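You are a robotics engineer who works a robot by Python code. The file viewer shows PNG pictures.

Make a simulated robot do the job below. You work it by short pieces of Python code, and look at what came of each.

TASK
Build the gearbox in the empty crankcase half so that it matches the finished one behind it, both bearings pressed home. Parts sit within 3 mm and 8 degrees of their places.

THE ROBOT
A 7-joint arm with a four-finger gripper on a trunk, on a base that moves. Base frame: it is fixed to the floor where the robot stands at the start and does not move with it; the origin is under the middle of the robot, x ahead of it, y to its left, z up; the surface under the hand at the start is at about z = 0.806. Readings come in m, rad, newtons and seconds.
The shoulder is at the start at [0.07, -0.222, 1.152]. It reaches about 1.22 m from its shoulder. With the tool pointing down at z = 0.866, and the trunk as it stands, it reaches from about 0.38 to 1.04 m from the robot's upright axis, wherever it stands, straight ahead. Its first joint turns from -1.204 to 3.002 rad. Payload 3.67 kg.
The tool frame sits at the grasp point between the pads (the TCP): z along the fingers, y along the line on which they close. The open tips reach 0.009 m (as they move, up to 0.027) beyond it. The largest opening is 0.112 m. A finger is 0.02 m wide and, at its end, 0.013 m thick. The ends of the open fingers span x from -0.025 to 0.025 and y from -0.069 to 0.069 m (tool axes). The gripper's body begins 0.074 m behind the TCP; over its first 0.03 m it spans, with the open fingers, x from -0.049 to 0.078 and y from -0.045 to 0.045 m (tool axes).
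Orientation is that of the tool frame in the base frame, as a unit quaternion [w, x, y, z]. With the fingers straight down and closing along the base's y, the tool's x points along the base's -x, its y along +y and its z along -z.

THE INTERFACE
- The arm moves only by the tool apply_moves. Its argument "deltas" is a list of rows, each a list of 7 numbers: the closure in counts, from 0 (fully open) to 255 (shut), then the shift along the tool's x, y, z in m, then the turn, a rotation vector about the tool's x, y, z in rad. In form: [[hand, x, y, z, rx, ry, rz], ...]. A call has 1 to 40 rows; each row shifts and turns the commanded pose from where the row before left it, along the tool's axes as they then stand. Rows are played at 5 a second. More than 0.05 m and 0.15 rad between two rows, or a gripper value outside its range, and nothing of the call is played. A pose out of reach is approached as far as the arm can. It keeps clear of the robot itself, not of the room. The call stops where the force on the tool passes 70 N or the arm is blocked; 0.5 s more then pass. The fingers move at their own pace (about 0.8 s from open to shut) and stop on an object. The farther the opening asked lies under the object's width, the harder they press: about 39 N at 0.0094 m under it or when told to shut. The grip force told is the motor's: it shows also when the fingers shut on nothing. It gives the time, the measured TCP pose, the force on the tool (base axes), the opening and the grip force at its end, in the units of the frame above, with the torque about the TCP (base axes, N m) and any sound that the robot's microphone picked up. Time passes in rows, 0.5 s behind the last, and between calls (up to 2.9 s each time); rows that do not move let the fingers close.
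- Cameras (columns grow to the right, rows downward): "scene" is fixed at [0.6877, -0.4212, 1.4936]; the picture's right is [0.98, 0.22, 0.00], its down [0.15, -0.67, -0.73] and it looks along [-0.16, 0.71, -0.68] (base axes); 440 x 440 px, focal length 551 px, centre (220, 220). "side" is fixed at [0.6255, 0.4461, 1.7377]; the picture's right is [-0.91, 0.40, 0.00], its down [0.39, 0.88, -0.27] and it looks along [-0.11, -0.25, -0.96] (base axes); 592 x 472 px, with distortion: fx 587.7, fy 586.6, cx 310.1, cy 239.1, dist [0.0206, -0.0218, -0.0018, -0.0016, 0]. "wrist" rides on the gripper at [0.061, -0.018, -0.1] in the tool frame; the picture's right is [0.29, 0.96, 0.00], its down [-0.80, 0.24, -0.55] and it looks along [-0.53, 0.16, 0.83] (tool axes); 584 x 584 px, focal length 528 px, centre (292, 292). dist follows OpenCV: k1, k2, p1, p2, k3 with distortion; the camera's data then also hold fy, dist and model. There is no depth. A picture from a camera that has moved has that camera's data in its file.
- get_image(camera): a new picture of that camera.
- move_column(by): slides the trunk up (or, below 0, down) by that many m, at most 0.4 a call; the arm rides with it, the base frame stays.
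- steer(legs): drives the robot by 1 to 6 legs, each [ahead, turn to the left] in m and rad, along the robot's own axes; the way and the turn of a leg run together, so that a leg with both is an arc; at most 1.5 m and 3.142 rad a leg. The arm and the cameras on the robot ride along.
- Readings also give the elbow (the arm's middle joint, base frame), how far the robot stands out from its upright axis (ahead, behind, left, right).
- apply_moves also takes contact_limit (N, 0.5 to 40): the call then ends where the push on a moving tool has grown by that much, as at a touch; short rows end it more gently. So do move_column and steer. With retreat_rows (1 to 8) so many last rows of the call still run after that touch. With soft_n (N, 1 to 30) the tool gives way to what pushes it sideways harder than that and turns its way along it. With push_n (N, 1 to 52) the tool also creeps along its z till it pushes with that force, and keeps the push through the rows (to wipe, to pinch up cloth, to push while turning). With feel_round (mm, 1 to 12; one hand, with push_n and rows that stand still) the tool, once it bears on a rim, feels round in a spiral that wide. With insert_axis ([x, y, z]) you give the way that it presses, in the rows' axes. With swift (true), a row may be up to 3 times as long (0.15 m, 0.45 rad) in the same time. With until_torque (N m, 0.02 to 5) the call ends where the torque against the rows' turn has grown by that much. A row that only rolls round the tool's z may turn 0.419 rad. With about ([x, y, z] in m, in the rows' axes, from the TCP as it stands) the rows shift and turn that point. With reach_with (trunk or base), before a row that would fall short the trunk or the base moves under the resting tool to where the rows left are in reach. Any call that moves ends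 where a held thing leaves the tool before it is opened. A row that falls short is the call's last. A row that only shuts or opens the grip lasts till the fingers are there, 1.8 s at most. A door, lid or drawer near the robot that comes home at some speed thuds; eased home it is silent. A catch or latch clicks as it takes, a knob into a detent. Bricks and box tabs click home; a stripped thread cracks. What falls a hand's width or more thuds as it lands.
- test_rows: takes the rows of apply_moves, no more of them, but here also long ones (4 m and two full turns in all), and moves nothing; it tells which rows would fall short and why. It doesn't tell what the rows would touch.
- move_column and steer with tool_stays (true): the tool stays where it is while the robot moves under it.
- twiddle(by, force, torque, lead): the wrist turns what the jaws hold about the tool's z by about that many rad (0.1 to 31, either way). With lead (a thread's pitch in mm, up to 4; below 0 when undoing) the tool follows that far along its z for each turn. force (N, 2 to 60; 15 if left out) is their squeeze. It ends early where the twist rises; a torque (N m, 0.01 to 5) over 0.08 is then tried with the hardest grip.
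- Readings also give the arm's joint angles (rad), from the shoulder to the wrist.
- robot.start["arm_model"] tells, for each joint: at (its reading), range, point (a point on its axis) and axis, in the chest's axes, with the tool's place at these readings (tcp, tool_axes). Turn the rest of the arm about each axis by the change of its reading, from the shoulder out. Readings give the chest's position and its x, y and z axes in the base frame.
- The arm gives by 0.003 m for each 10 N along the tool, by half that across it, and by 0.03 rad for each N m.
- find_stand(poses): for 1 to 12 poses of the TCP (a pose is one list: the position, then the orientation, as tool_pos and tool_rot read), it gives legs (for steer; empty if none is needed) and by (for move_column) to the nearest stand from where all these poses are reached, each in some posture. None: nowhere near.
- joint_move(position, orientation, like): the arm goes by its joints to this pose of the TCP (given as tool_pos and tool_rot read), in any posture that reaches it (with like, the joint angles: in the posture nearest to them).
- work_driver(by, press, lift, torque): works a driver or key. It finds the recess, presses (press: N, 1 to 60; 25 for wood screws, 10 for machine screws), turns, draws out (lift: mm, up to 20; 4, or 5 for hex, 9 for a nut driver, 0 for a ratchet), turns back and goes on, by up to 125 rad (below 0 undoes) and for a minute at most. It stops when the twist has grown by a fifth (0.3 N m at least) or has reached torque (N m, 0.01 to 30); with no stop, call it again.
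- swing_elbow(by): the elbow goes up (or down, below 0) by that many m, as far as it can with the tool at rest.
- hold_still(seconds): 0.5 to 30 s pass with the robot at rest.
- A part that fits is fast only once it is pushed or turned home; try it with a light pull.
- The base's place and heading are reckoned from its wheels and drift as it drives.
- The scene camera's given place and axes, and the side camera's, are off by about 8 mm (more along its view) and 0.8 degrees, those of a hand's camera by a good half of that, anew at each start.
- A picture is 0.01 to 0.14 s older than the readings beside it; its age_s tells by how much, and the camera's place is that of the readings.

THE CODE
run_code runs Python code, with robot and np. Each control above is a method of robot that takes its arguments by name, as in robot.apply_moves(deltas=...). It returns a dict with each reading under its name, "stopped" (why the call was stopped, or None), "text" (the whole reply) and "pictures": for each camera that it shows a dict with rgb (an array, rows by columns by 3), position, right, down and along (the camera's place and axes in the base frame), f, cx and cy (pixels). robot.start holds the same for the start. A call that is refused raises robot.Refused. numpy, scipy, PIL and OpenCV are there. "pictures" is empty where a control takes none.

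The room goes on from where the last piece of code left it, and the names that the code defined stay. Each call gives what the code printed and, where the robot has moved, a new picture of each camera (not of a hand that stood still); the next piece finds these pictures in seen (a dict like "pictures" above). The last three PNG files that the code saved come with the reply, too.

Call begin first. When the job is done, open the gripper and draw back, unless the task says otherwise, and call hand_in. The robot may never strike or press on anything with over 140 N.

Request:
begin()

```text
The code runs in /workdir/runs/start0.
time: 0.0
tool_pos: [0.6276, 0.1075, 1.1595]
tool_rot: [0.0, 0.001, 1.0, 0.0]
ft_force: [0.6, 0.6, -0.4]
torque: [0.01, 0.0, 0.03]
width: 0.1119
grasp_force: 0.0
joint angles: [2.82, -0.218, 0.48, 1.78, 0.044, -0.976, 0.499]
elbow: [0.2593, -0.0958, 1.6187]
trunk travel left (down, up): [-0.6, 0.24]
robot x, y, heading: [-0.0044, 0.0031, -0.003]
stands out: [0.694, 0.28, 0.3, 0.302]
chest position: [0.0001, -0.0003, 1.1518]
chest axes: [[1.0, 0.0, -0.0001], [0.0, 1.0, 0.0001], [0.0001, -0.0001, 1.0]]
at 0 s; pictures: scene, wrist, side
```

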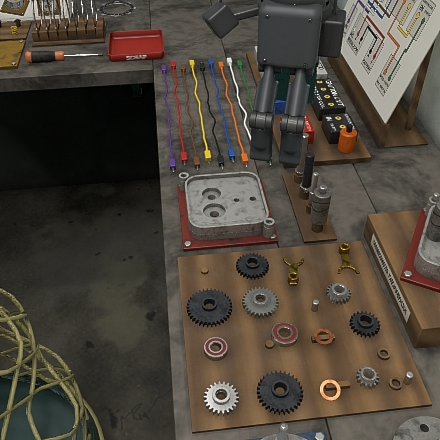

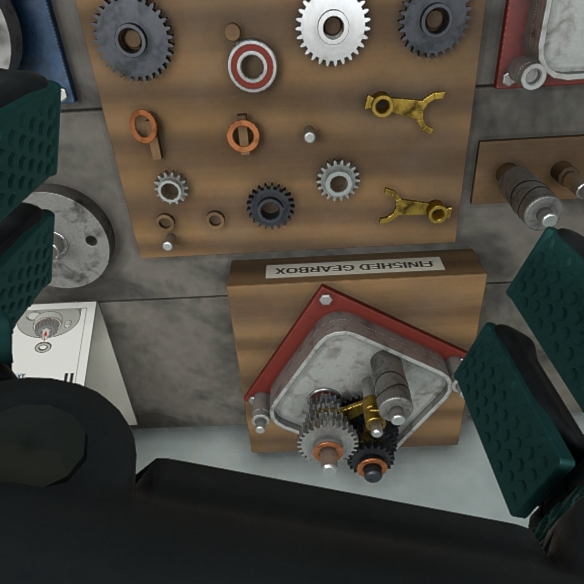

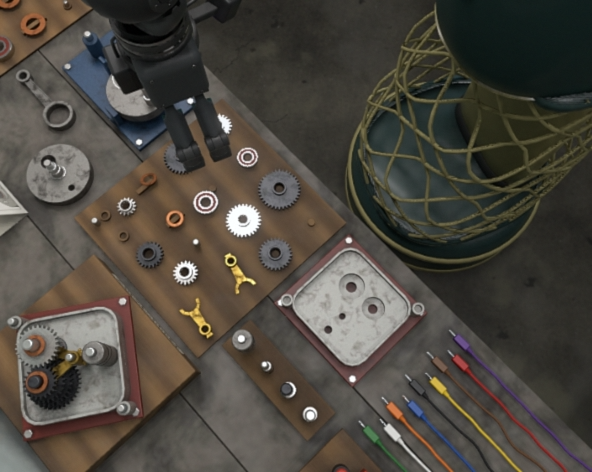

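```python
import numpy as np, cv2, json
from PIL import Image
s=robot.start
for k,v in s.items():
    if k!='pictures': print(k, v)
for k,p in s['pictures'].items():
    print(k,{a:(b if a!='rgb' else b.shape) for a,b in p.items()})
def up(img,box=None,sc=3,name='a.png'):
    if box is not None:
        x0,y0,x1,y1=box; img=img[y0:y1,x0:x1]
    im=cv2.resize(img,None,fx=sc,fy=sc,interpolation=cv2.INTER_CUBIC)
    Image.fromarray(im).save(name)
P=s['pictures']
up(P['side']['rgb'],(0,80,440,472),3,'a.png')
up(P['wrist']['rgb'],(200,240,500,500),4,'b.png')
up(P['scene']['rgb'],(150,120,440,440),4,'c.png')
```

```text
stopped None
text time: 0.0
tool_pos: [0.6276, 0.1075, 1.1595]
tool_rot: [0.0, 0.001, 1.0, 0.0]
ft_force: [0.6, 0.6, -0.4]
torque: [0.01, 0.0, 0.03]
width: 0.1119
grasp_force: 0.0
joint angles: [2.82, -0.218, 0.48, 1.78, 0.044, -0.976, 0.499]
elbow: [0.2593, -0.0958, 1.6187]
trunk travel left (down, up): [-0.6, 0.24]
robot x, y, heading: [-0.0044, 0.0031, -0.003]
stands out: [0.694, 0.28, 0.3, 0.302]
chest position: [0.0001, -0.0003, 1.1518]
chest axes: [[1.0, 0.0, -0.0001], [0.0, 1.0, 0.0001], [0.0001, -0.0001, 1.0]]
time 0.0
tool_pos [0.6276, 0.1075, 1.1595]
tool_rot [0.0, 0.001, 1.0, 0.0]
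ft_force [0.6, 0.6, -0.4]
torque [0.01, 0.0, 0.03]
width 0.1119
grasp_force 0.0
joint angles [2.82, -0.218, 0.48, 1.78, 0.044, -0.976, 0.499]
elbow [0.2593, -0.0958, 1.6187]
trunk travel left (down, up) [-0.6, 0.24]
robot x, y, heading [-0.0044, 0.0031, -0.003]
stands out [0.694, 0.28, 0.3, 0.302]
chest position [0.0001, -0.0003, 1.1518]
chest axes [[1.0, 0.0, -0.0001], [0.0, 1.0, 0.0001], [0.0001, -0.0001, 1.0]]
arm_model {'at': [2.81993, -0.21886, 0.48066, 1.78041, 0.04416, -0.97651, 0.49882], 'range': [[-1.15192, 2.96706], [-0.40143, 2.56563], [-2.56563, 2.56563], [0.03491, 2.51327], [-2.86234, 2.86234], [-2.00713, 2.00713], [-3.00197, 3.00197]], 'point': [[0.0698, -0.1361, 0.0001], [0.0698, -0.2214, 0.0001], [0.118, -0.1875, 0.1446], [0.2598, -0.0919, 0.4679], [0.3888, -0.0198, 0.4122], [0.6263, 0.1095, 0.2294], [0.6263, 0.1095, 0.1744]], 'axis': [[0.0, -1.0, 0.0001], [0.9487, 0.0, -0.316], [0.3085, 0.2173, 0.9261], [-0.4996, 0.8655, -0.0367], [0.7276, 0.3963, -0.56], [0.4784, -0.8782, 0.0001], [0.0001, -0.0001, -1.0]], 'slides': [False, False, False, False, False, False, False], 'tcp': [0.6263, 0.1095, 0.0079], 'tool_axes': [[-1.0, 0.0001, -0.0001], [0.0001, 1.0, -0.0001], [0.0001, -0.0001, -1.0]]}
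scene {'position': array([ 0.6877, -0.4212,  1.4936]), 'right': array([0.9759, 0.2182, 0.    ]), 'down': array([ 0.1494, -0.6682, -0.7289]), 'along': array([-0.159 ,  0.7113, -0.6846]), 'f': 550.7, 'cx': 220.0, 'cy': 220.0, 'age_s': 0.048, 'rgb': (440, 440, 3)}
wrist {'position': array([0.5677, 0.0913, 1.2595]), 'right': array([-2.883e-01,  9.575e-01, -6.000e-04]), 'down': array([0.7977, 0.2406, 0.553 ]), 'along': array([ 0.5296,  0.1589, -0.8332]), 'f': 528.0, 'cx': 292.0, 'cy': 292.0, 'age_s': 0.028, 'rgb': (584, 584, 3)}
side {'position': array([0.6255, 0.4461, 1.7377]), 'right': array([-0.9149,  0.4037,  0.    ]), 'down': array([ 0.3885,  0.8806, -0.2712]), 'along': array([-0.1095, -0.2481, -0.9625]), 'f': 587.7, 'cx': 310.1, 'cy': 239.1, 'fy': 586.6, 'dist': array([ 0.0206, -0.0218, -0.0018, -0.0016,  0.    ]), 'model': 'radial', 'age_s': 0.024, 'rgb': (472, 592, 3)}
at 0 s; pictures: a.png, b.png, c.png
```

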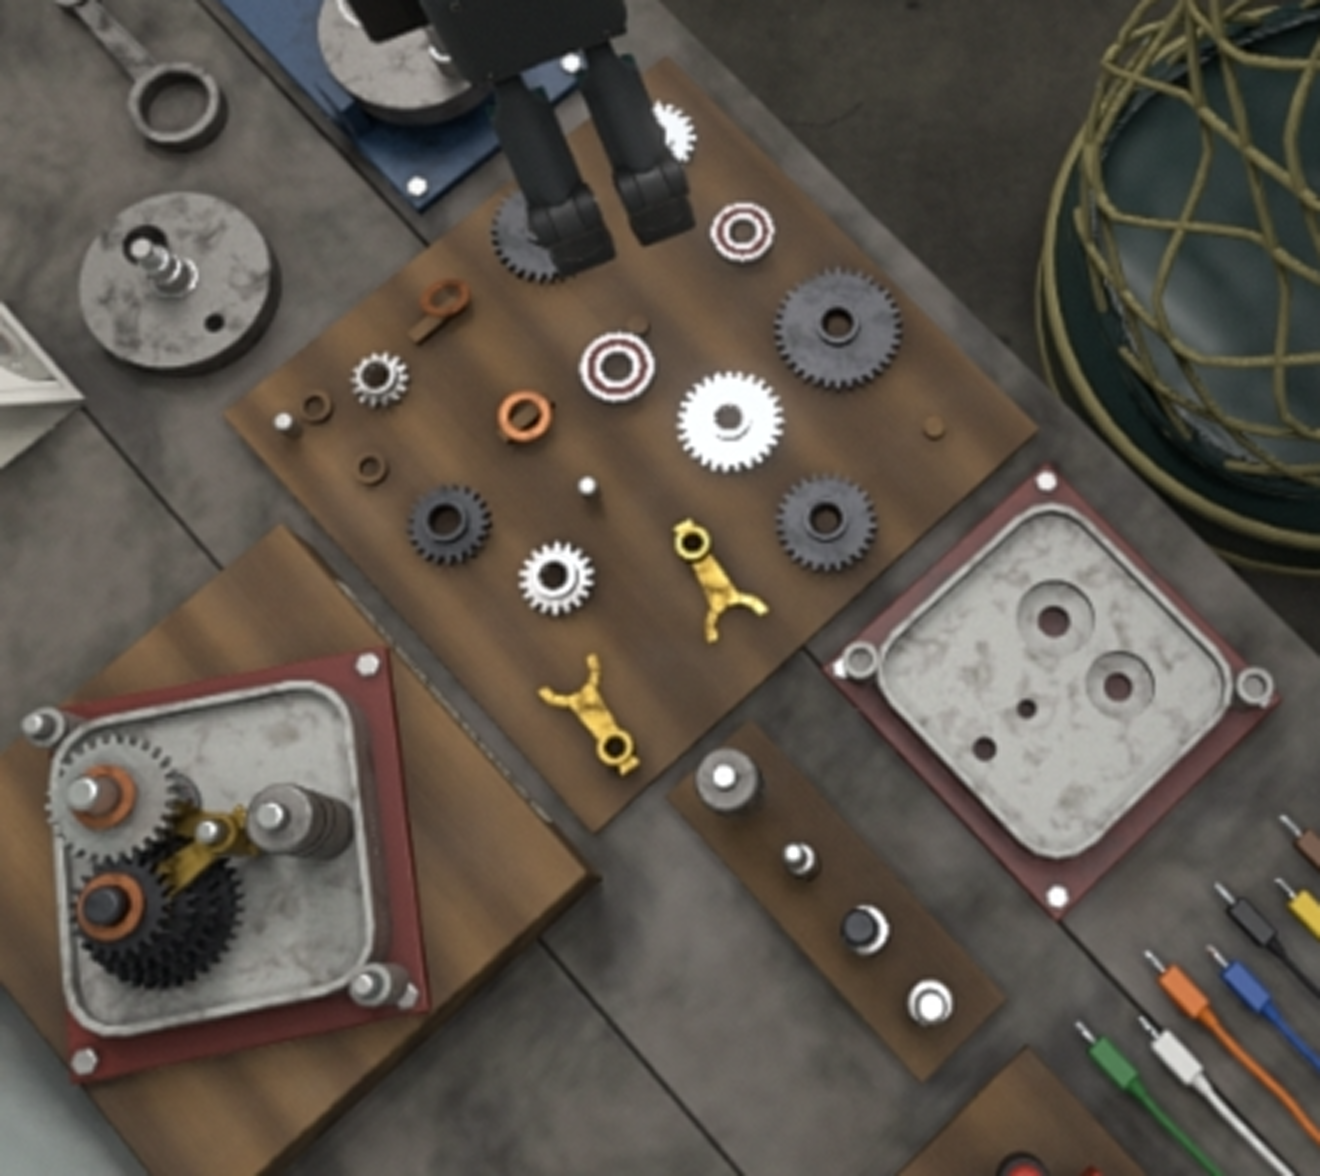

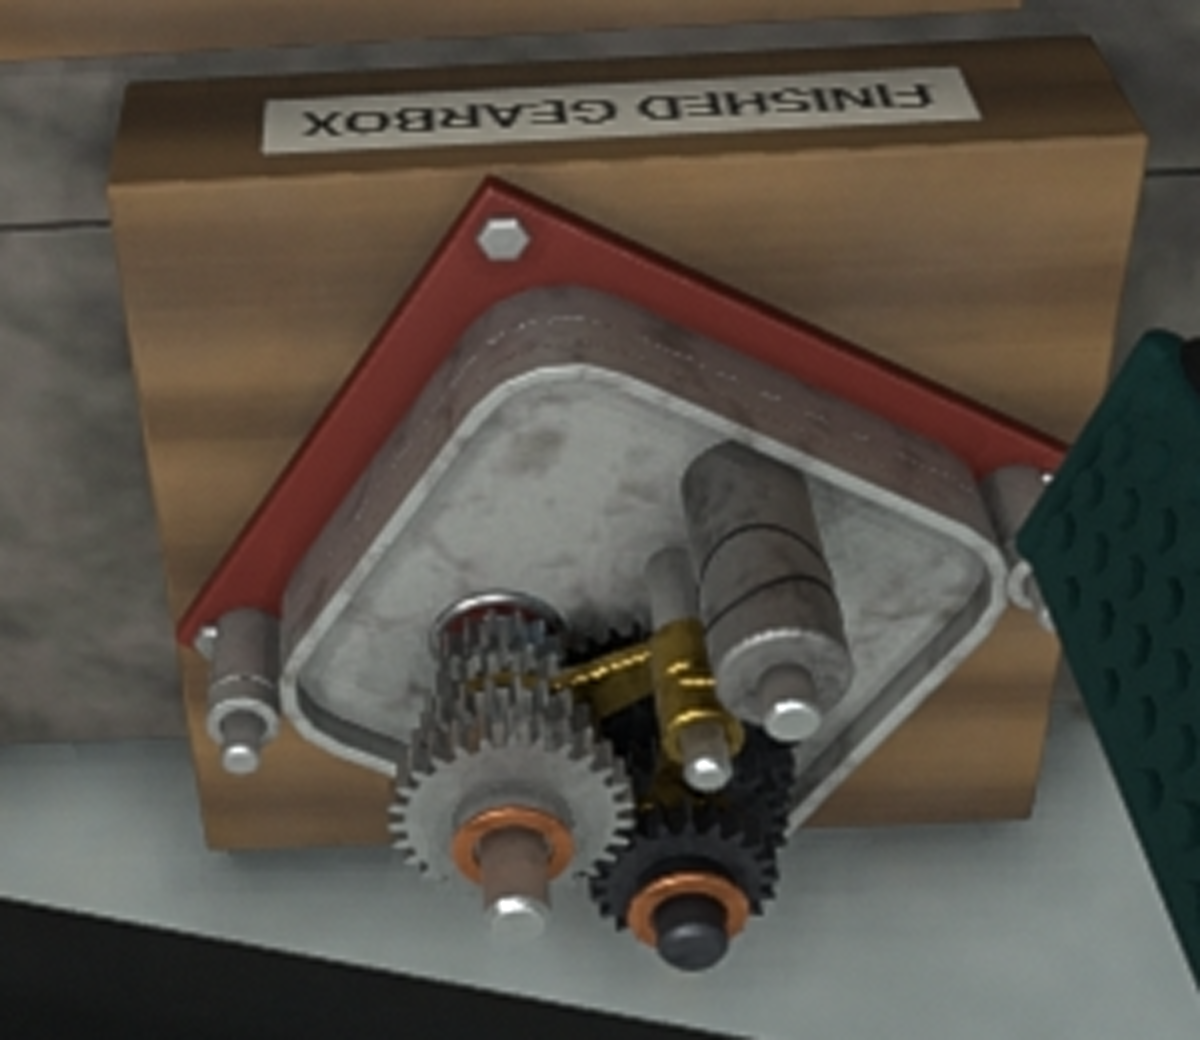

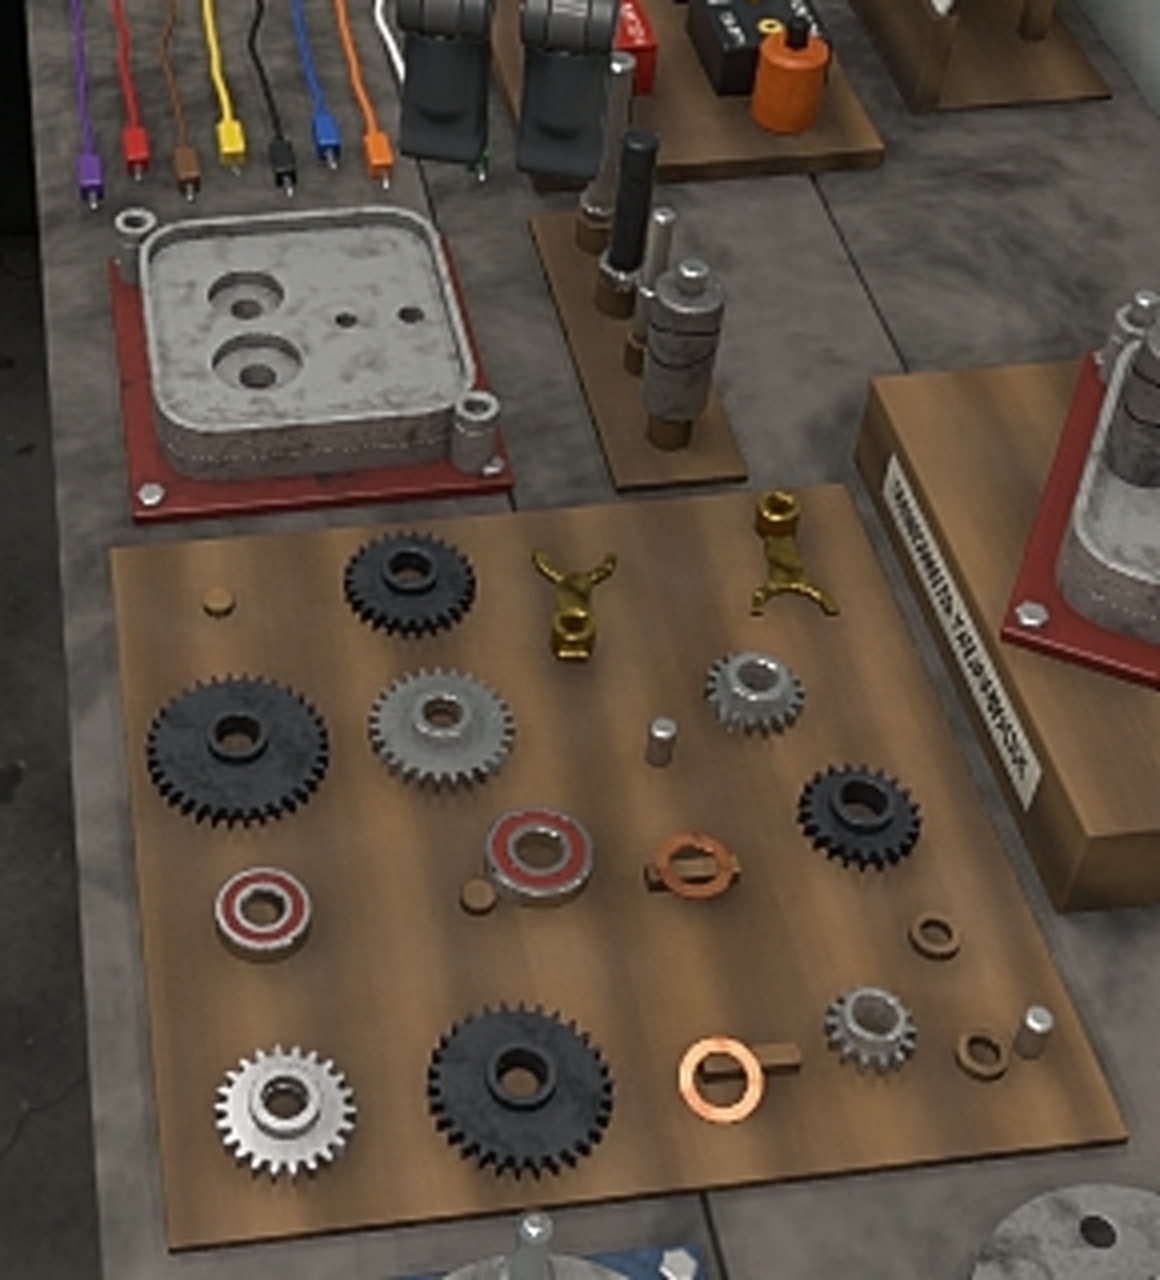

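```python
import pickle
from scipy.spatial.transform import Rotation as Rot
np.set_printoptions(precision=4,suppress=True,linewidth=160)
def q2R(q): return Rot.from_quat([q[1],q[2],q[3],q[0]]).as_matrix()
def R2q(R):
    q=Rot.from_matrix(R).as_quat(); return [q[3],q[0],q[1],q[2]]
def ray(p,u,v):
    x=(u-p['cx'])/p['f']; y=(v-p['cy'])/p.get('fy',p['f'])
    if 'dist' in p:
        K=np.array([[p['f'],0,p['cx']],[0,p['fy'],p['cy']],[0,0,1]])
        x,y=cv2.undistortPoints(np.array([[[u,v]]],float),K,np.array(p['dist']))[0,0]
    d=p['along']+x*p['right']+y*p['down']
    return np.array(p['position']),d/np.linalg.norm(d)
def onz(p,u,v,z):
    o,d=ray(p,u,v); return o+d*(z-o[2])/d[2]
def tri(obs):
    A=np.zeros((3,3));b=np.zeros(3)
    for p,u,v in obs:
        o,d=ray(p,u,v);M=np.eye(3)-np.outer(d,d);A+=M;b+=M@o
    X=np.linalg.solve(A,b)
    return X,[np.linalg.norm(np.cross(X-ray(p,u,v)[0],ray(p,u,v)[1])) for p,u,v in obs]
P0=robot.start['pictures']
sd,sc,wr=P0['side'],P0['scene'],P0['wrist']
print('case bolt',tri([(sd,348.5,240.5),(sc,187.5,243.5)]))
print('rack drum top',tri([(sd,241,338.5),(sc,323,188),(wr,549,218)]))
print('fin bolt',tri([(sd,122.5,301),(sc,408,273.5),(wr,326,299.5)]))
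print('fin silver shaft top',tri([(sd,28,345),(wr,329,467)]))
print('fin dark shaft top',tri([(sd,34,382),(wr,373,474)]))
print('fin drum top',tri([(sd,90,352),(wr,398,418)]))
print('pin',tri([(sd,196,242),(sc,315.5,302),(wr,309.5,137)]))
print('big bearing',tri([(sd,206,202),(sc,285,332),(wr,253,66)]))
print('shaft silver top',tri([(sd,310,415),(sc,305.5,135.5)]))
print('hole big',tri([(sd,351,287),(sc,214.5,214)]))
print('hole small',tri([(sd,372.5,309),(sc,211,197)]))
```

```text
case bolt (array([0.4717, 0.2329, 0.7958]), [np.float64(0.010712909239608017), np.float64(0.010712909239607955)])
rack drum top (array([0.6871, 0.3265, 0.8885]), [np.float64(0.008699335534344488), np.float64(0.014710857079619237), np.float64(0.008348338100081119)])
fin bolt (array([0.8347, 0.1963, 0.8468]), [np.float64(0.010542870163300294), np.float64(0.014327122233705622), np.float64(0.00895743778920233)])
fin silver shaft top (array([0.9289, 0.2312, 0.959 ]), [np.float64(0.003069089665988598), np.float64(0.003069089665988527)])
fin dark shaft top (array([0.9389, 0.2777, 0.9491]), [np.float64(0.003418850211032675), np.float64(0.003418850211032618)])
fin drum top (array([0.8609, 0.2698, 0.9515]), [np.float64(0.0023286176090311366), np.float64(0.002328617609031192)])
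pin (array([0.7019, 0.1405, 0.8089]), [np.float64(0.010242378940099196), np.float64(0.013864131833231598), np.float64(0.006978041375909524)])
big bearing (array([0.6624, 0.0798, 0.8008]), [np.float64(0.010646317470258846), np.float64(0.014153036177483843), np.float64(0.00706338564307334)])
shaft silver top (array([0.6436, 0.4594, 0.8982]), [np.float64(0.012485575665082018), np.float64(0.012485575665082217)])
hole big (array([0.5031, 0.3073, 0.8063]), [np.float64(0.011314598450699516), np.float64(0.011314598450699454)])
hole small (array([0.4861, 0.3534, 0.8057]), [np.float64(0.010762181490741644), np.float64(0.010762181490741601)])
at 0 s; pictures: none, as the robot has not moved
```

```python
import os
ST={'r':robot.start,'g':0}
LOG=[]; SHOTS=[]
def upd(r):
    if 'tool_pos' in r: ST['r']=r
    LOG.append({k:v for k,v in r.items() if k!='pictures'})
    return r
def pos(): return np.array(ST['r']['tool_pos'],float)
def rot(): return q2R(ST['r']['tool_rot'])
def brief(r=None):
    r=r or ST['r']
    R=q2R(r['tool_rot']); e=Rot.from_matrix(R@RD(0).T).as_rotvec()
    print('t=%.1f p=%s rv=%s F=%s T=%s w=%.4f gf=%s stop=%s'%(r['time'],np.array(r['tool_pos']),np.round(np.degrees(e),2),r['ft_force'],r['torque'],r['width'],r['grasp_force'],r.get('stopped')))
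def RD(yaw_deg):
    return Rot.from_euler('z',yaw_deg,degrees=True).as_matrix()@np.diag([-1.,1,-1])
def mkrows(p0,R0,p1,R1,g,step=0.04,astep=0.12,nmin=1):
    rv=Rot.from_matrix(R0.T@R1).as_rotvec()
    n=int(max(nmin,np.ceil(np.linalg.norm(p1-p0)/step),np.ceil(np.linalg.norm(rv)/astep)))
    rows=[];R=R0.copy();dR=Rot.from_rotvec(rv/n).as_matrix()
    for i in range(n):
        rows.append([g]+list(R.T@(p1-p0)/n)+list(rv/n)); R=R@dR
    return [[float(x) for x in r] for r in rows]
def goto(p1,R1=None,g=None,step=0.04,astep=0.12,settle=1,quiet=False,**kw):
    p1=np.array(p1,float)
    if R1 is None: R1=rot()
    if g is None: g=ST['g']
    ST['g']=g
    rows=mkrows(pos(),rot(),p1,R1,g,step,astep)+[[g,0,0,0,0,0,0]]*settle
    while rows:
        r=upd(robot.apply_moves(deltas=rows[:40],**kw)); rows=rows[40:]
        if r['stopped']: break
    if not quiet: brief(r)
    return r
def shot(tag=''):
    r=robot.get_image(camera='wrist')
    p=dict(r['pictures']['wrist']); p['tp']=pos(); p['tR']=rot(); p['tag']=tag; p['w']=ST['r']['width']
    SHOTS.append(p); return p
CAMT=np.array([0.061,-0.018,-0.1])
R0=q2R(robot.start['tool_rot']); w0=P0['wrist']
CAMR=R0.T@np.stack([w0['right'],w0['down'],w0['along']],1)
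print(CAMR, R0.T@(w0['position']-np.array(robot.start['tool_pos'])))
def lookpose(target,R,dist):
    # tool position such that camera axis passes through target at dist
    c=np.array(target)-R@CAMR[:,2]*dist
    return c-R@CAMT
tgt=np.array([0.90,0.245,0.91])
R=RD(0); p=lookpose(tgt,R,0.27); print(p)
r=robot.test_rows(deltas=mkrows(pos(),rot(),p,R,0)); print(r['text'])
r=goto(p,R); print(r['text'])
r=robot.get_image(camera='wrist'); print(r.keys(), r['text'])
s=shot('fin0'); up(s['rgb'],None,2,'a.png')
```

```text
[[ 0.2902 -0.7972 -0.5293]
 [ 0.9569  0.2422  0.16  ]
 [ 0.0006 -0.553   0.8332]] [ 0.0599 -0.0163 -0.1   ]
[0.8181 0.2198 1.035 ]
every row is in reach
t=2.1 p=[0.8161 0.2222 1.0342] rv=[ 0.    0.11 -0.11] F=[-0.5, -1.4, 0.2] T=[0.03, -0.03, 0.01] w=0.1119 gf=0.1 stop=None
time: 2.1
tool_pos: [0.8161, 0.2222, 1.0342]
tool_rot: [-0.001, 0.001, 1.0, 0.0]
ft_force: [-0.5, -1.4, 0.2]
torque: [0.03, -0.03, 0.01]
width: 0.1119
grasp_force: 0.1
joint angles: [2.253, -0.281, 0.564, 1.164, -0.304, -1.107, 0.709]
elbow: [0.4706, -0.0598, 1.4408]
joints allow a turn about the tool's z of: [0.349, -4.014]
trunk travel left (down, up): [-0.6, 0.24]
robot x, y, heading: [-0.0044, 0.0031, -0.003]
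stands out: [0.885, 0.28, 0.3, 0.305]
chest position: [0.0, -0.0004, 1.1517]
chest axes: [[1.0, -0.0001, -0.0001], [0.0001, 1.0, 0.0001], [0.0001, -0.0001, 1.0]]
dict_keys(['stopped', 'text', 'taken', 'pictures']) taken
at 2 s; pictures: scene, wrist, side, a.png
```

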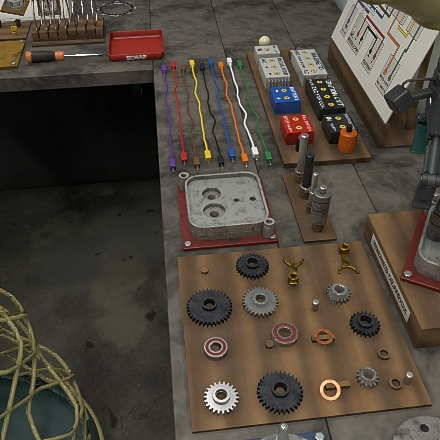

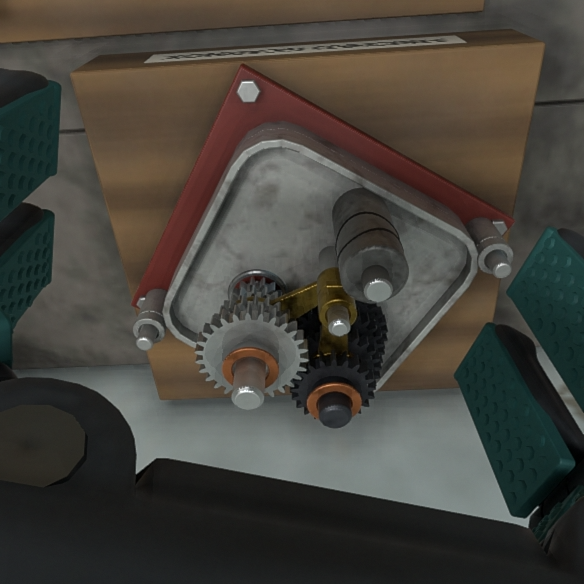

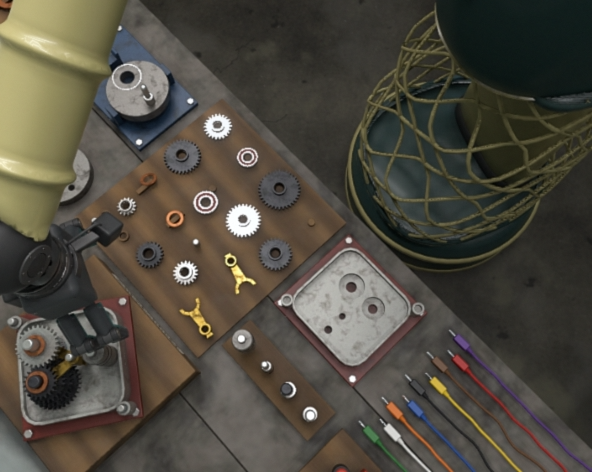

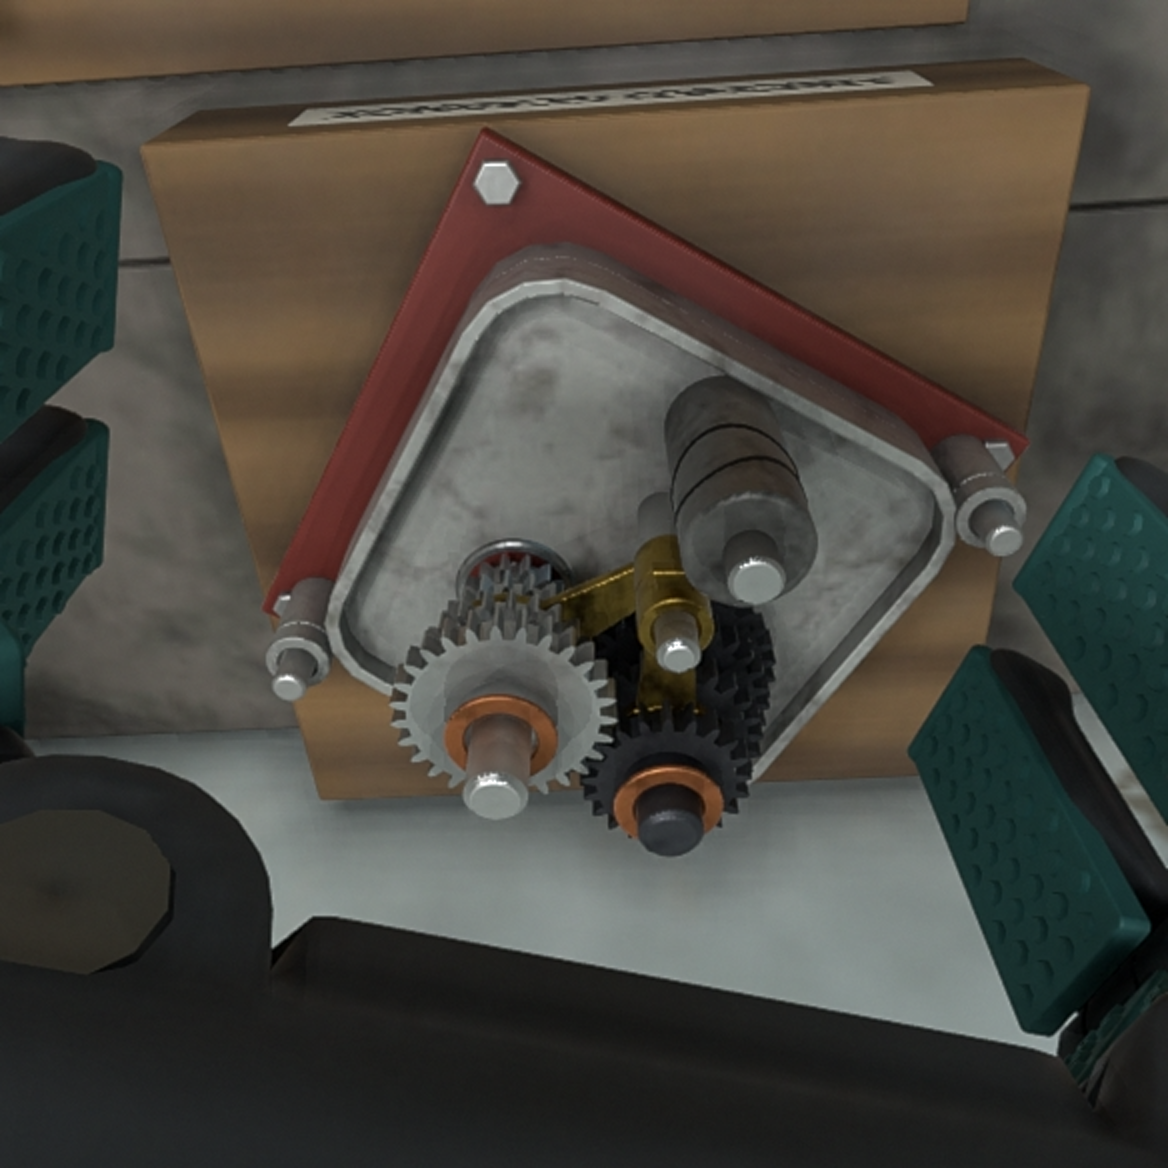

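```python
def camrel(s):
    return s['tR'].T@(s['position']-s['tp']), np.degrees(Rot.from_matrix(CAMR.T@s['tR'].T@np.stack([s['right'],s['down'],s['along']],1)).as_rotvec())
print(camrel(SHOTS[-1]), SHOTS[-1]['position'], seen['wrist']['position'])
print(onz(wr,330,425,0.806),onz(wr,160,428,0.806),onz(s,100,367,0.806))
am=robot.start['arm_model']
def fk(q,chestp,chestA):
    T=np.eye(4)
    for i in range(7):
        ax=np.array(am['axis'][i]);ax/=np.linalg.norm(ax);pt=np.array(am['point'][i])
        Ri=Rot.from_rotvec(ax*(q[i]-am['at'][i])).as_matrix()
        Ti=np.eye(4);Ti[:3,:3]=Ri;Ti[:3,3]=pt-Ri@pt
        T=T@Ti
    p=T[:3,:3]@np.array(am['tcp'])+T[:3,3]
    A=np.array(chestA).T
    return A@p+np.array(chestp)
for r in [robot.start,ST['r']]:
    print(fk(r['joint angles'],r['chest position'],r['chest axes']),r['tool_pos'])
for i in range(3):
    r=upd(robot.hold_still(seconds=0.5)); brief(); s=shot(); print(camrel(s),s['position'])
```

```text
(array([ 0.0581, -0.0175, -0.0986]), array([-0.0905,  0.0091, -0.0011])) [0.7582 0.2048 1.1329] [0.7582 0.2048 1.1329]
[1.0316 0.2798 0.806 ] [1.0977 0.0792 0.806 ] [1.0819 0.1378 0.806 ]
[0.627  0.1088 1.1601] [0.6276, 0.1075, 1.1595]
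[0.8175 0.2219 1.0338] [0.8161, 0.2222, 1.0342]
t=2.6 p=[0.8163 0.2224 1.034 ] rv=[ 0.    0.   -0.11] F=[-0.1, 0.4, 0.5] T=[0.02, -0.01, -0.03] w=0.1119 gf=0.1 stop=None
(array([ 0.058 , -0.0175, -0.0987]), array([-0.0373,  0.038 ,  0.0077])) [0.7583 0.205  1.1327]
t=3.1 p=[0.8162 0.2223 1.0341] rv=[ 0.    0.   -0.11] F=[0.3, 0.7, -0.4] T=[0.03, 0.01, 0.0] w=0.1119 gf=0.1 stop=None
(array([ 0.0581, -0.0175, -0.0987]), array([-0.0419,  0.0431,  0.0093])) [0.7581 0.2049 1.1328]
t=3.6 p=[0.8161 0.2223 1.0341] rv=[ 0.    0.   -0.11] F=[-1.2, -0.3, 0.6] T=[-0.01, 0.01, 0.03] w=0.1119 gf=0.1 stop=None
(array([ 0.058 , -0.0175, -0.0987]), array([-0.0442,  0.0423,  0.0093])) [0.7581 0.2049 1.1328]
at 4 s; pictures: scene, wrist, side
```

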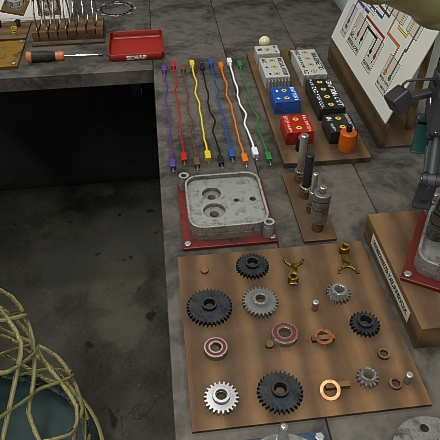

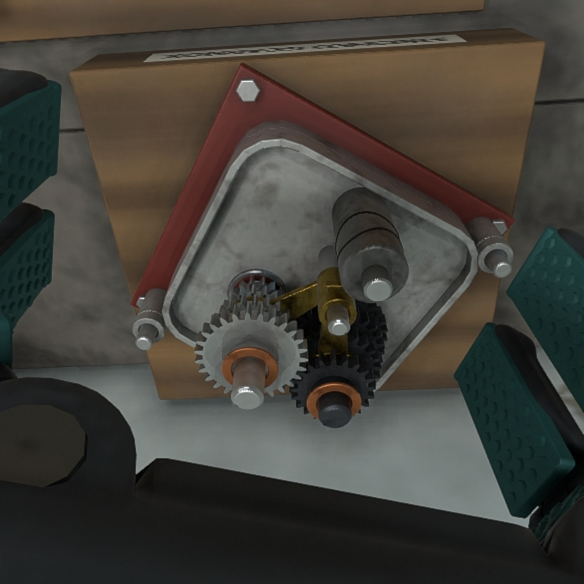

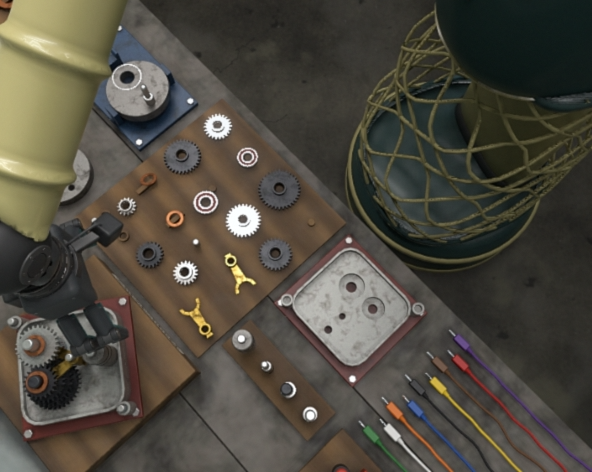

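```python
def viewR(az,el):
    # camera looks along azimuth az (deg), el deg from vertical; picture right is level
    a=np.radians(az);e=np.radians(el)
    al=np.array([np.sin(e)*np.cos(a),np.sin(e)*np.sin(a),-np.cos(e)])
    rt=np.array([-np.sin(a),np.cos(a),0]); dn=np.cross(al,rt)
    return np.stack([rt,dn,al],1)@CAMR.T
print(viewR(16.7,33.6))
tgt=np.array([0.905,0.255,0.915])
for az,el in [(17,65),(60,65),(90,65),(110,65),(-30,65),(-60,65),(-80,65),(-100,60)]:
    R=viewR(az,el);p=lookpose(tgt,R,0.26)
    r=robot.test_rows(deltas=mkrows(pos(),rot(),p,R,0)); print(az,el,p,r['text'])
```

```text
[[-1.      0.003   0.0003]
 [ 0.003   1.      0.0007]
 [-0.0003  0.0008 -1.    ]]
17 65 [0.7816 0.2168 0.9727] every row is in reach
60 65 [0.8407 0.1429 0.9727] every row is in reach
90 65 [0.9054 0.1258 0.9727] every row is in reach
110 65 [0.9496 0.1337 0.9727] every row is in reach
-30 65 [0.7929 0.3193 0.9727] every row is in reach
-60 65 [0.84   0.3667 0.9727] would fall short: row 11, 12 (row 11: joint 2 at its end (1 is at the shoulder); short by 0.007 m and 0.052 rad; no clear posture reaches the last pose from here; it does with the base 0.1 m ahead and 0.0 to the left; it does with the tool turned by [0.419, -0.209, 0.244] rad about the base axes; with reach_with the robot looks for a place from which the rows are in reach)
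-80 65 [0.8822 0.3822 0.9727] would fall short: row 11, 12, 13, 14, 15 (row 11: joint 2 at its end (1 is at the shoulder); short by 0.014 m and 0.105 rad; no clear posture reaches the last pose from here; it does with the base 0.3 m ahead and 0.0 to the left; with reach_with the robot looks for a place from which the rows are in reach)
-100 60 [0.9261 0.3769 0.9838] would fall short: row 11, 12, 13, 14, 15, 16, 17, 18 (row 11: joint 2 at its end (1 is at the shoulder); short by 0.011 m and 0.105 rad; no clear posture reaches the last pose from here; it does with the base 0.3 m ahead and 0.0 to the left; with reach_with the robot looks for a place from which the rows are in reach)
at 4 s; pictures: scene, wrist, side
```

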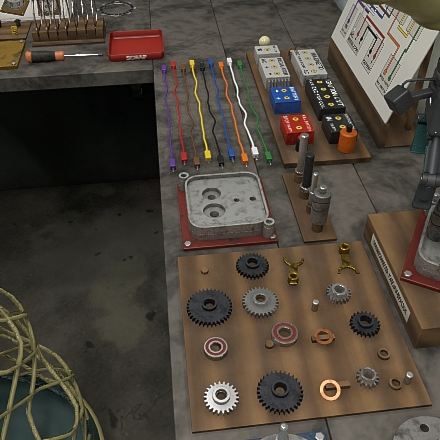

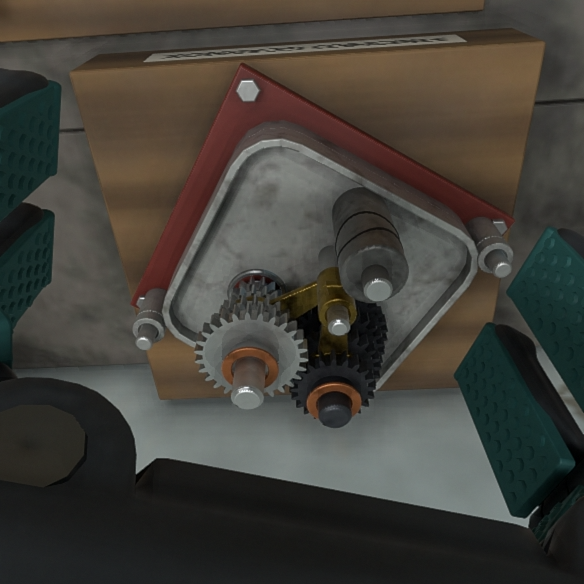

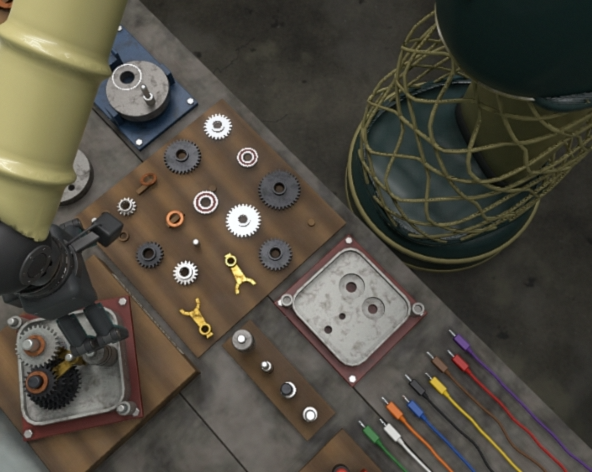

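```python
def show(s,name,box=None,sc=2,flip=False,gamma=1.0):
    img=s['rgb']
    if gamma!=1: img=(255*(img/255.)**gamma).astype(np.uint8)
    if box is not None:
        x0,y0,x1,y1=box; img=img[y0:y1,x0:x1]
    if flip: img=img[::-1,::-1]
    Image.fromarray(cv2.resize(np.ascontiguousarray(img),None,fx=sc,fy=sc,interpolation=cv2.INTER_CUBIC)).save(name)
for (az,el),n in zip([(17,68),(55,68),(90,68)],'abc'):
    R=viewR(az,el);p=lookpose(tgt,R,0.25)
    r=goto(p,R,settle=3)
    if r['stopped']: break
    s=shot('fin_%d_%d'%(az,el)); print(camrel(s)); show(s,n+'.png',(100,110,484,470),3,True,0.7)
```

```text
t=6.6 p=[0.7882 0.2181 0.9627] rv=[ 10.11 -32.79   0.23] F=[0.4, 1.1, -0.3] T=[-0.03, 0.01, -0.01] w=0.1119 gf=0.0 stop=None
(array([ 0.0604, -0.0177, -0.0994]), array([ 0.0438, -0.1213,  0.0936]))
t=8.7 p=[0.8356 0.1561 0.9637] rv=[ 20.74 -28.44  37.09] F=[-0.6, -0.7, 0.5] T=[-0.01, 0.0, -0.01] w=0.1119 gf=0.0 stop=None
(array([ 0.0619, -0.0194, -0.0977]), array([-0.0562, -0.0748,  0.0318]))
t=10.6 p=[0.9053 0.1319 0.9616] rv=[ 29.61 -21.65  70.91] F=[0.0, -0.4, -0.4] T=[-0.01, -0.01, -0.01] w=0.1119 gf=0.0 stop=None
(array([ 0.0625, -0.0188, -0.1002]), array([-0.2254, -0.0674,  0.1547]))
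at 11 s; pictures: scene, wrist, side, a.png, b.png, c.png
```

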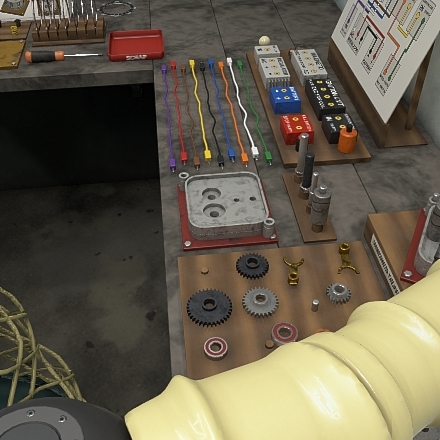

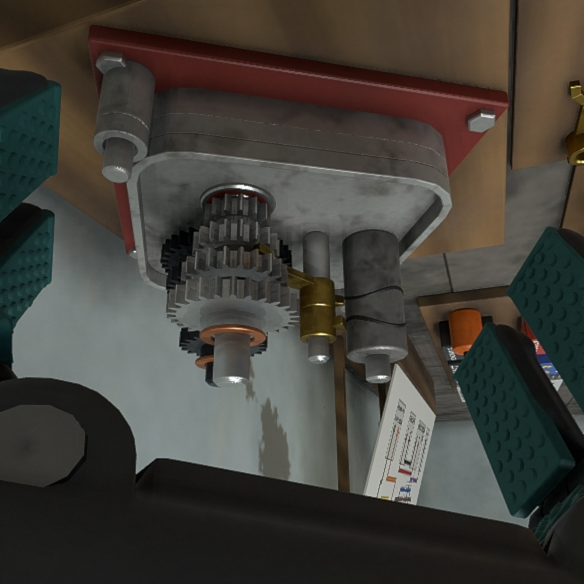

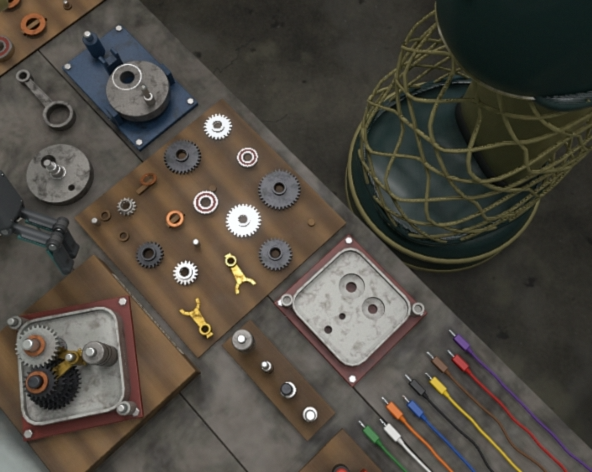

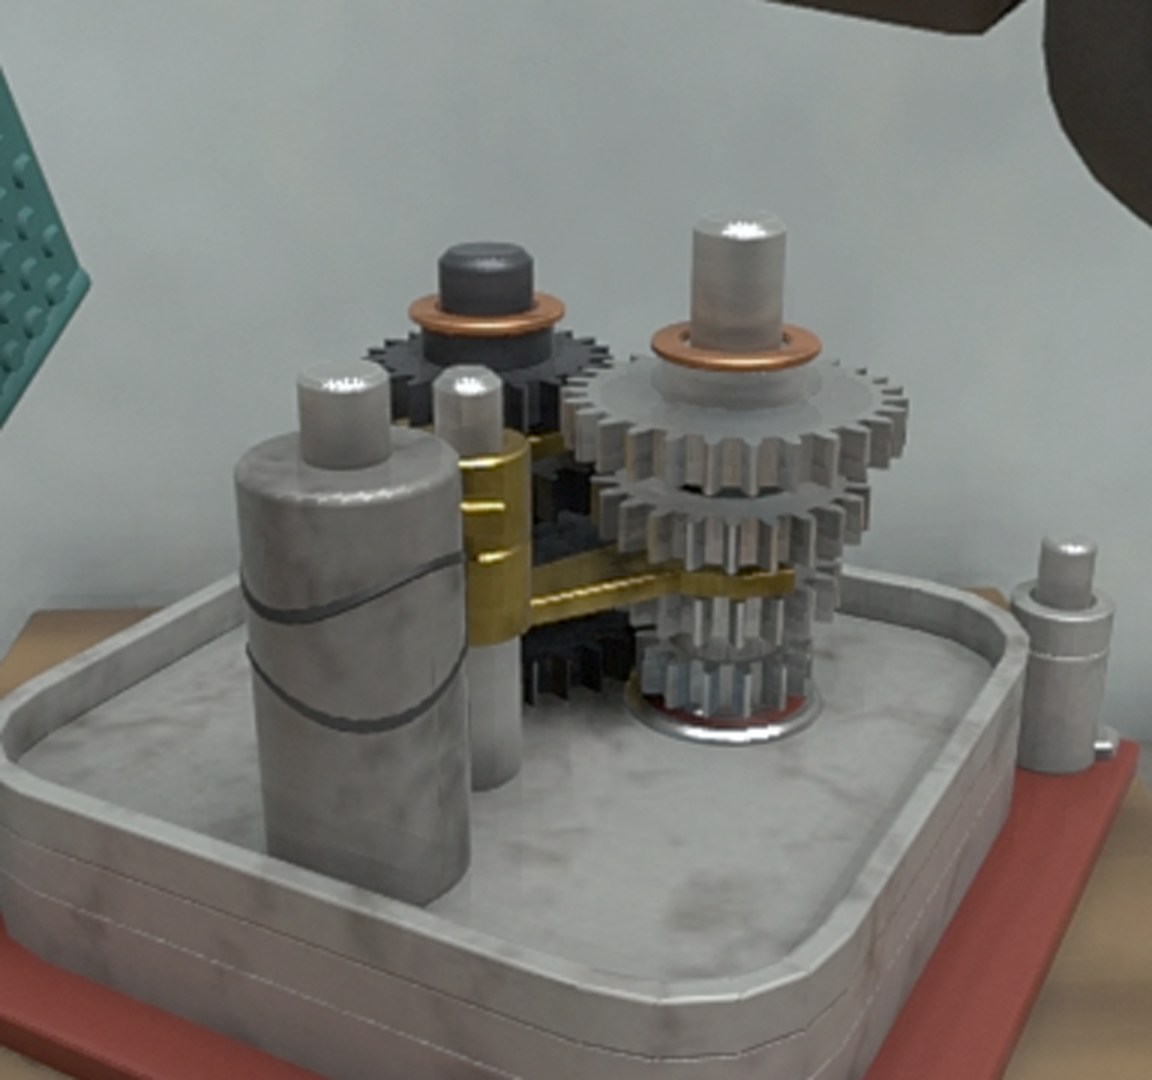

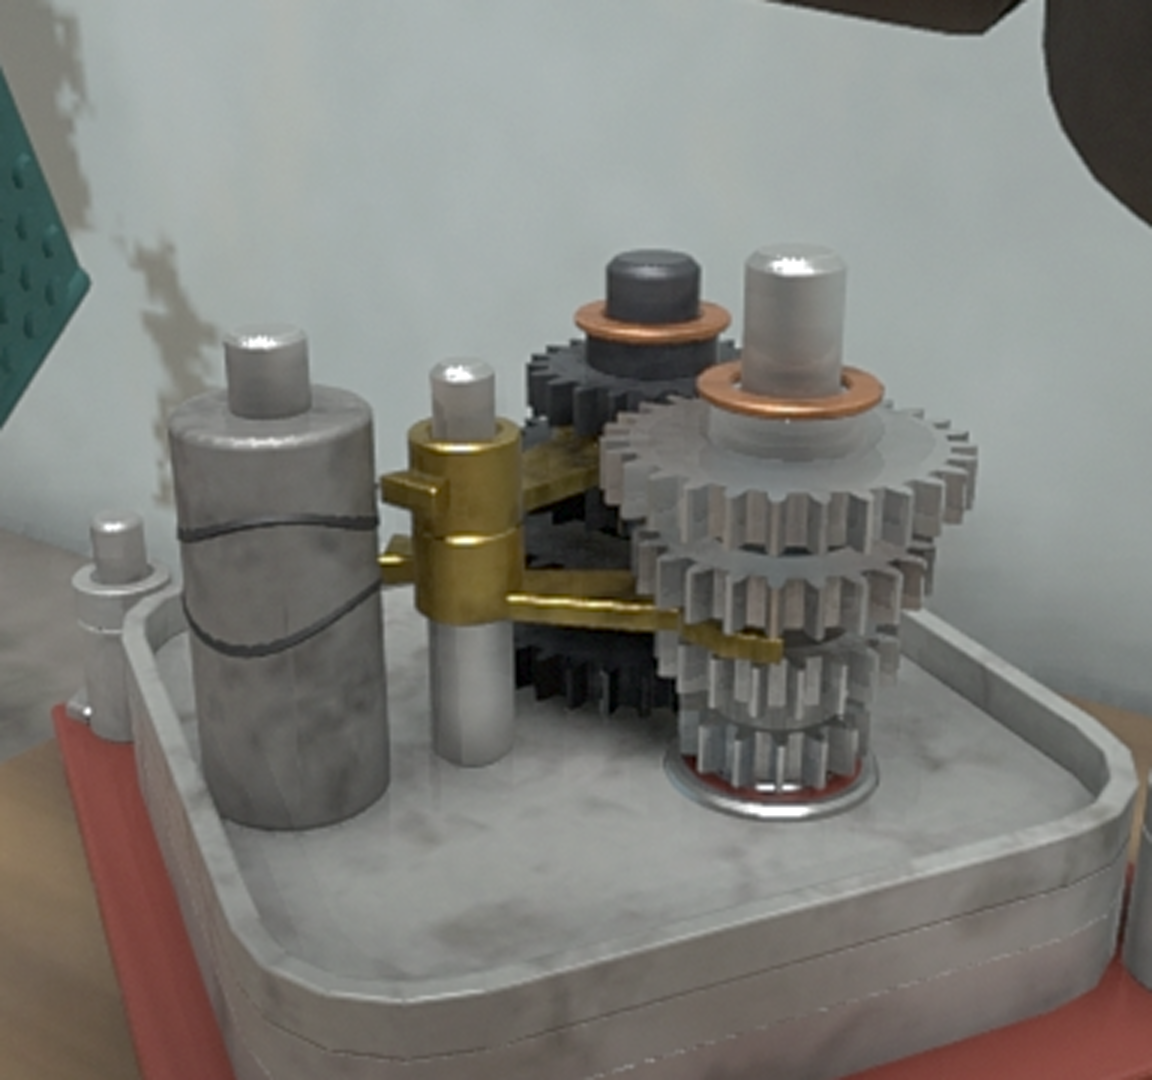

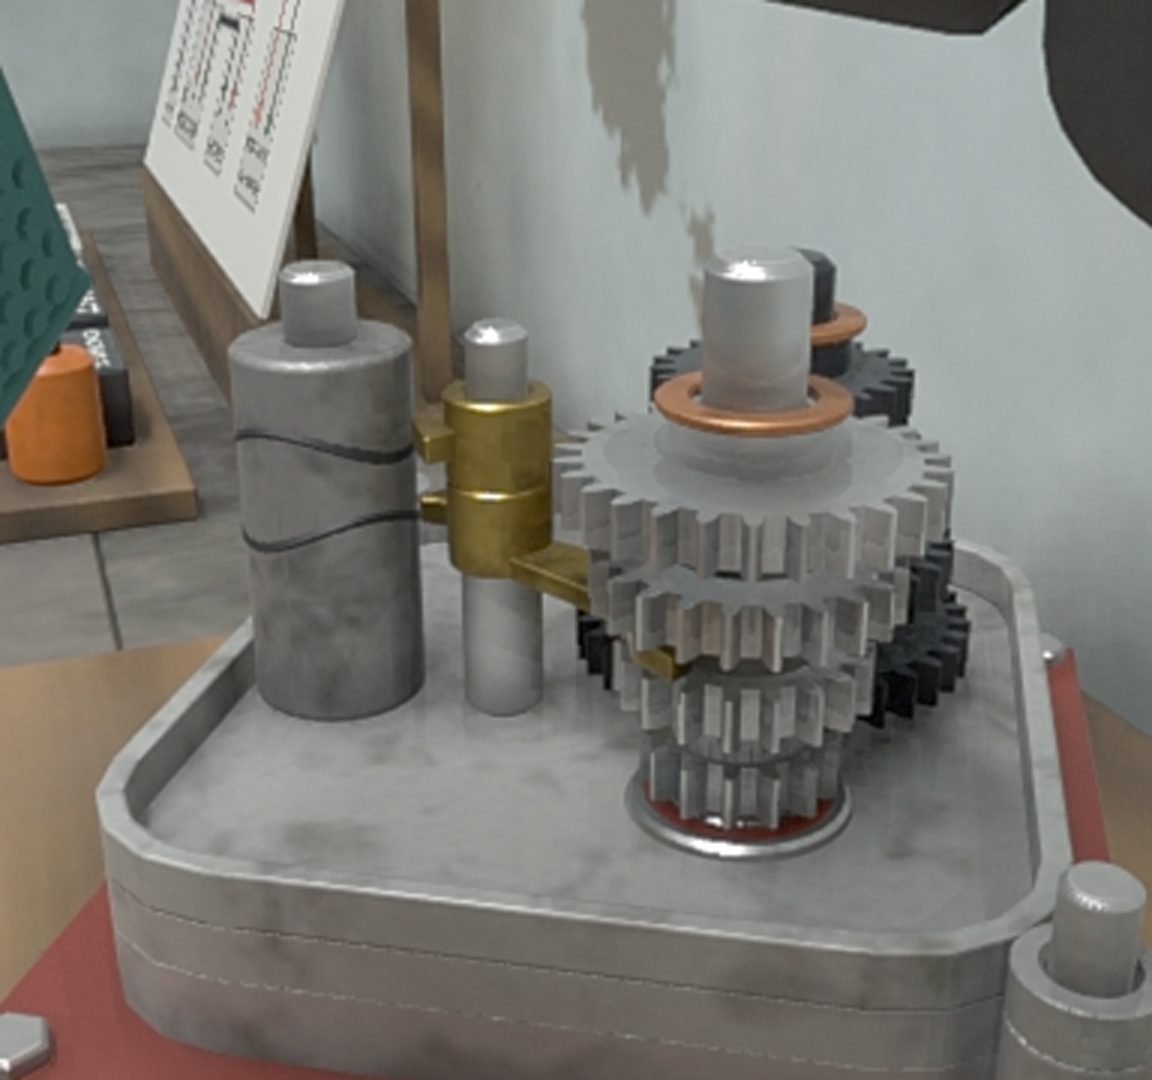

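```python
for (az,el) in [(55,60),(17,55)]:
    R=viewR(az,el);p=lookpose(tgt,R,0.27); r=goto(p,R,settle=3); shot('fin_%d_%d'%(az,el))
for (az,el),n in zip([(-15,68),(-42,68)],'ab'):
    R=viewR(az,el);p=lookpose(tgt+[0.005,0.005,0],R,0.25)
    t=robot.test_rows(deltas=mkrows(pos(),rot(),p,R,0)); print(t['text'])
    if 'every' not in t['text']: break
    r=goto(p,R,settle=3)
    if r['stopped']: break
    s=shot('fin_%d_%d'%(az,el)); print(camrel(s)); show(s,n+'.png',(100,110,484,470),3,True,0.55)
```

```text
t=12.5 p=[0.8298 0.1455 0.9893] rv=[ 15.55 -22.02  37.34] F=[-0.2, -0.4, 0.1] T=[-0.01, 0.0, -0.01] w=0.1119 gf=0.2 stop=None
t=14.4 p=[0.784  0.2182 1.0002] rv=[  6.34 -20.53   0.23] F=[0.4, 0.8, 0.3] T=[-0.03, -0.01, -0.02] w=0.1119 gf=0.0 stop=None
every row is in reach
t=16.4 p=[0.7916 0.2923 0.9602] rv=[  0.71 -34.52 -30.87] F=[-0.3, 0.3, -0.5] T=[-0.01, 0.02, -0.02] w=0.1119 gf=0.1 stop=None
(array([ 0.0598, -0.0191, -0.0992]), array([-0.2138, -0.172 ,  0.0438]))
every row is in reach
t=17.9 p=[0.8185 0.3423 0.9621] rv=[ -7.9  -35.5  -57.15] F=[-1.1, 0.2, 0.2] T=[-0.02, 0.01, -0.03] w=0.1119 gf=0.0 stop=None
(array([ 0.0616, -0.018 , -0.1001]), array([ 0.037 , -0.019 ,  0.2996]))
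at 18 s; pictures: scene, wrist, side, a.png, b.png
```

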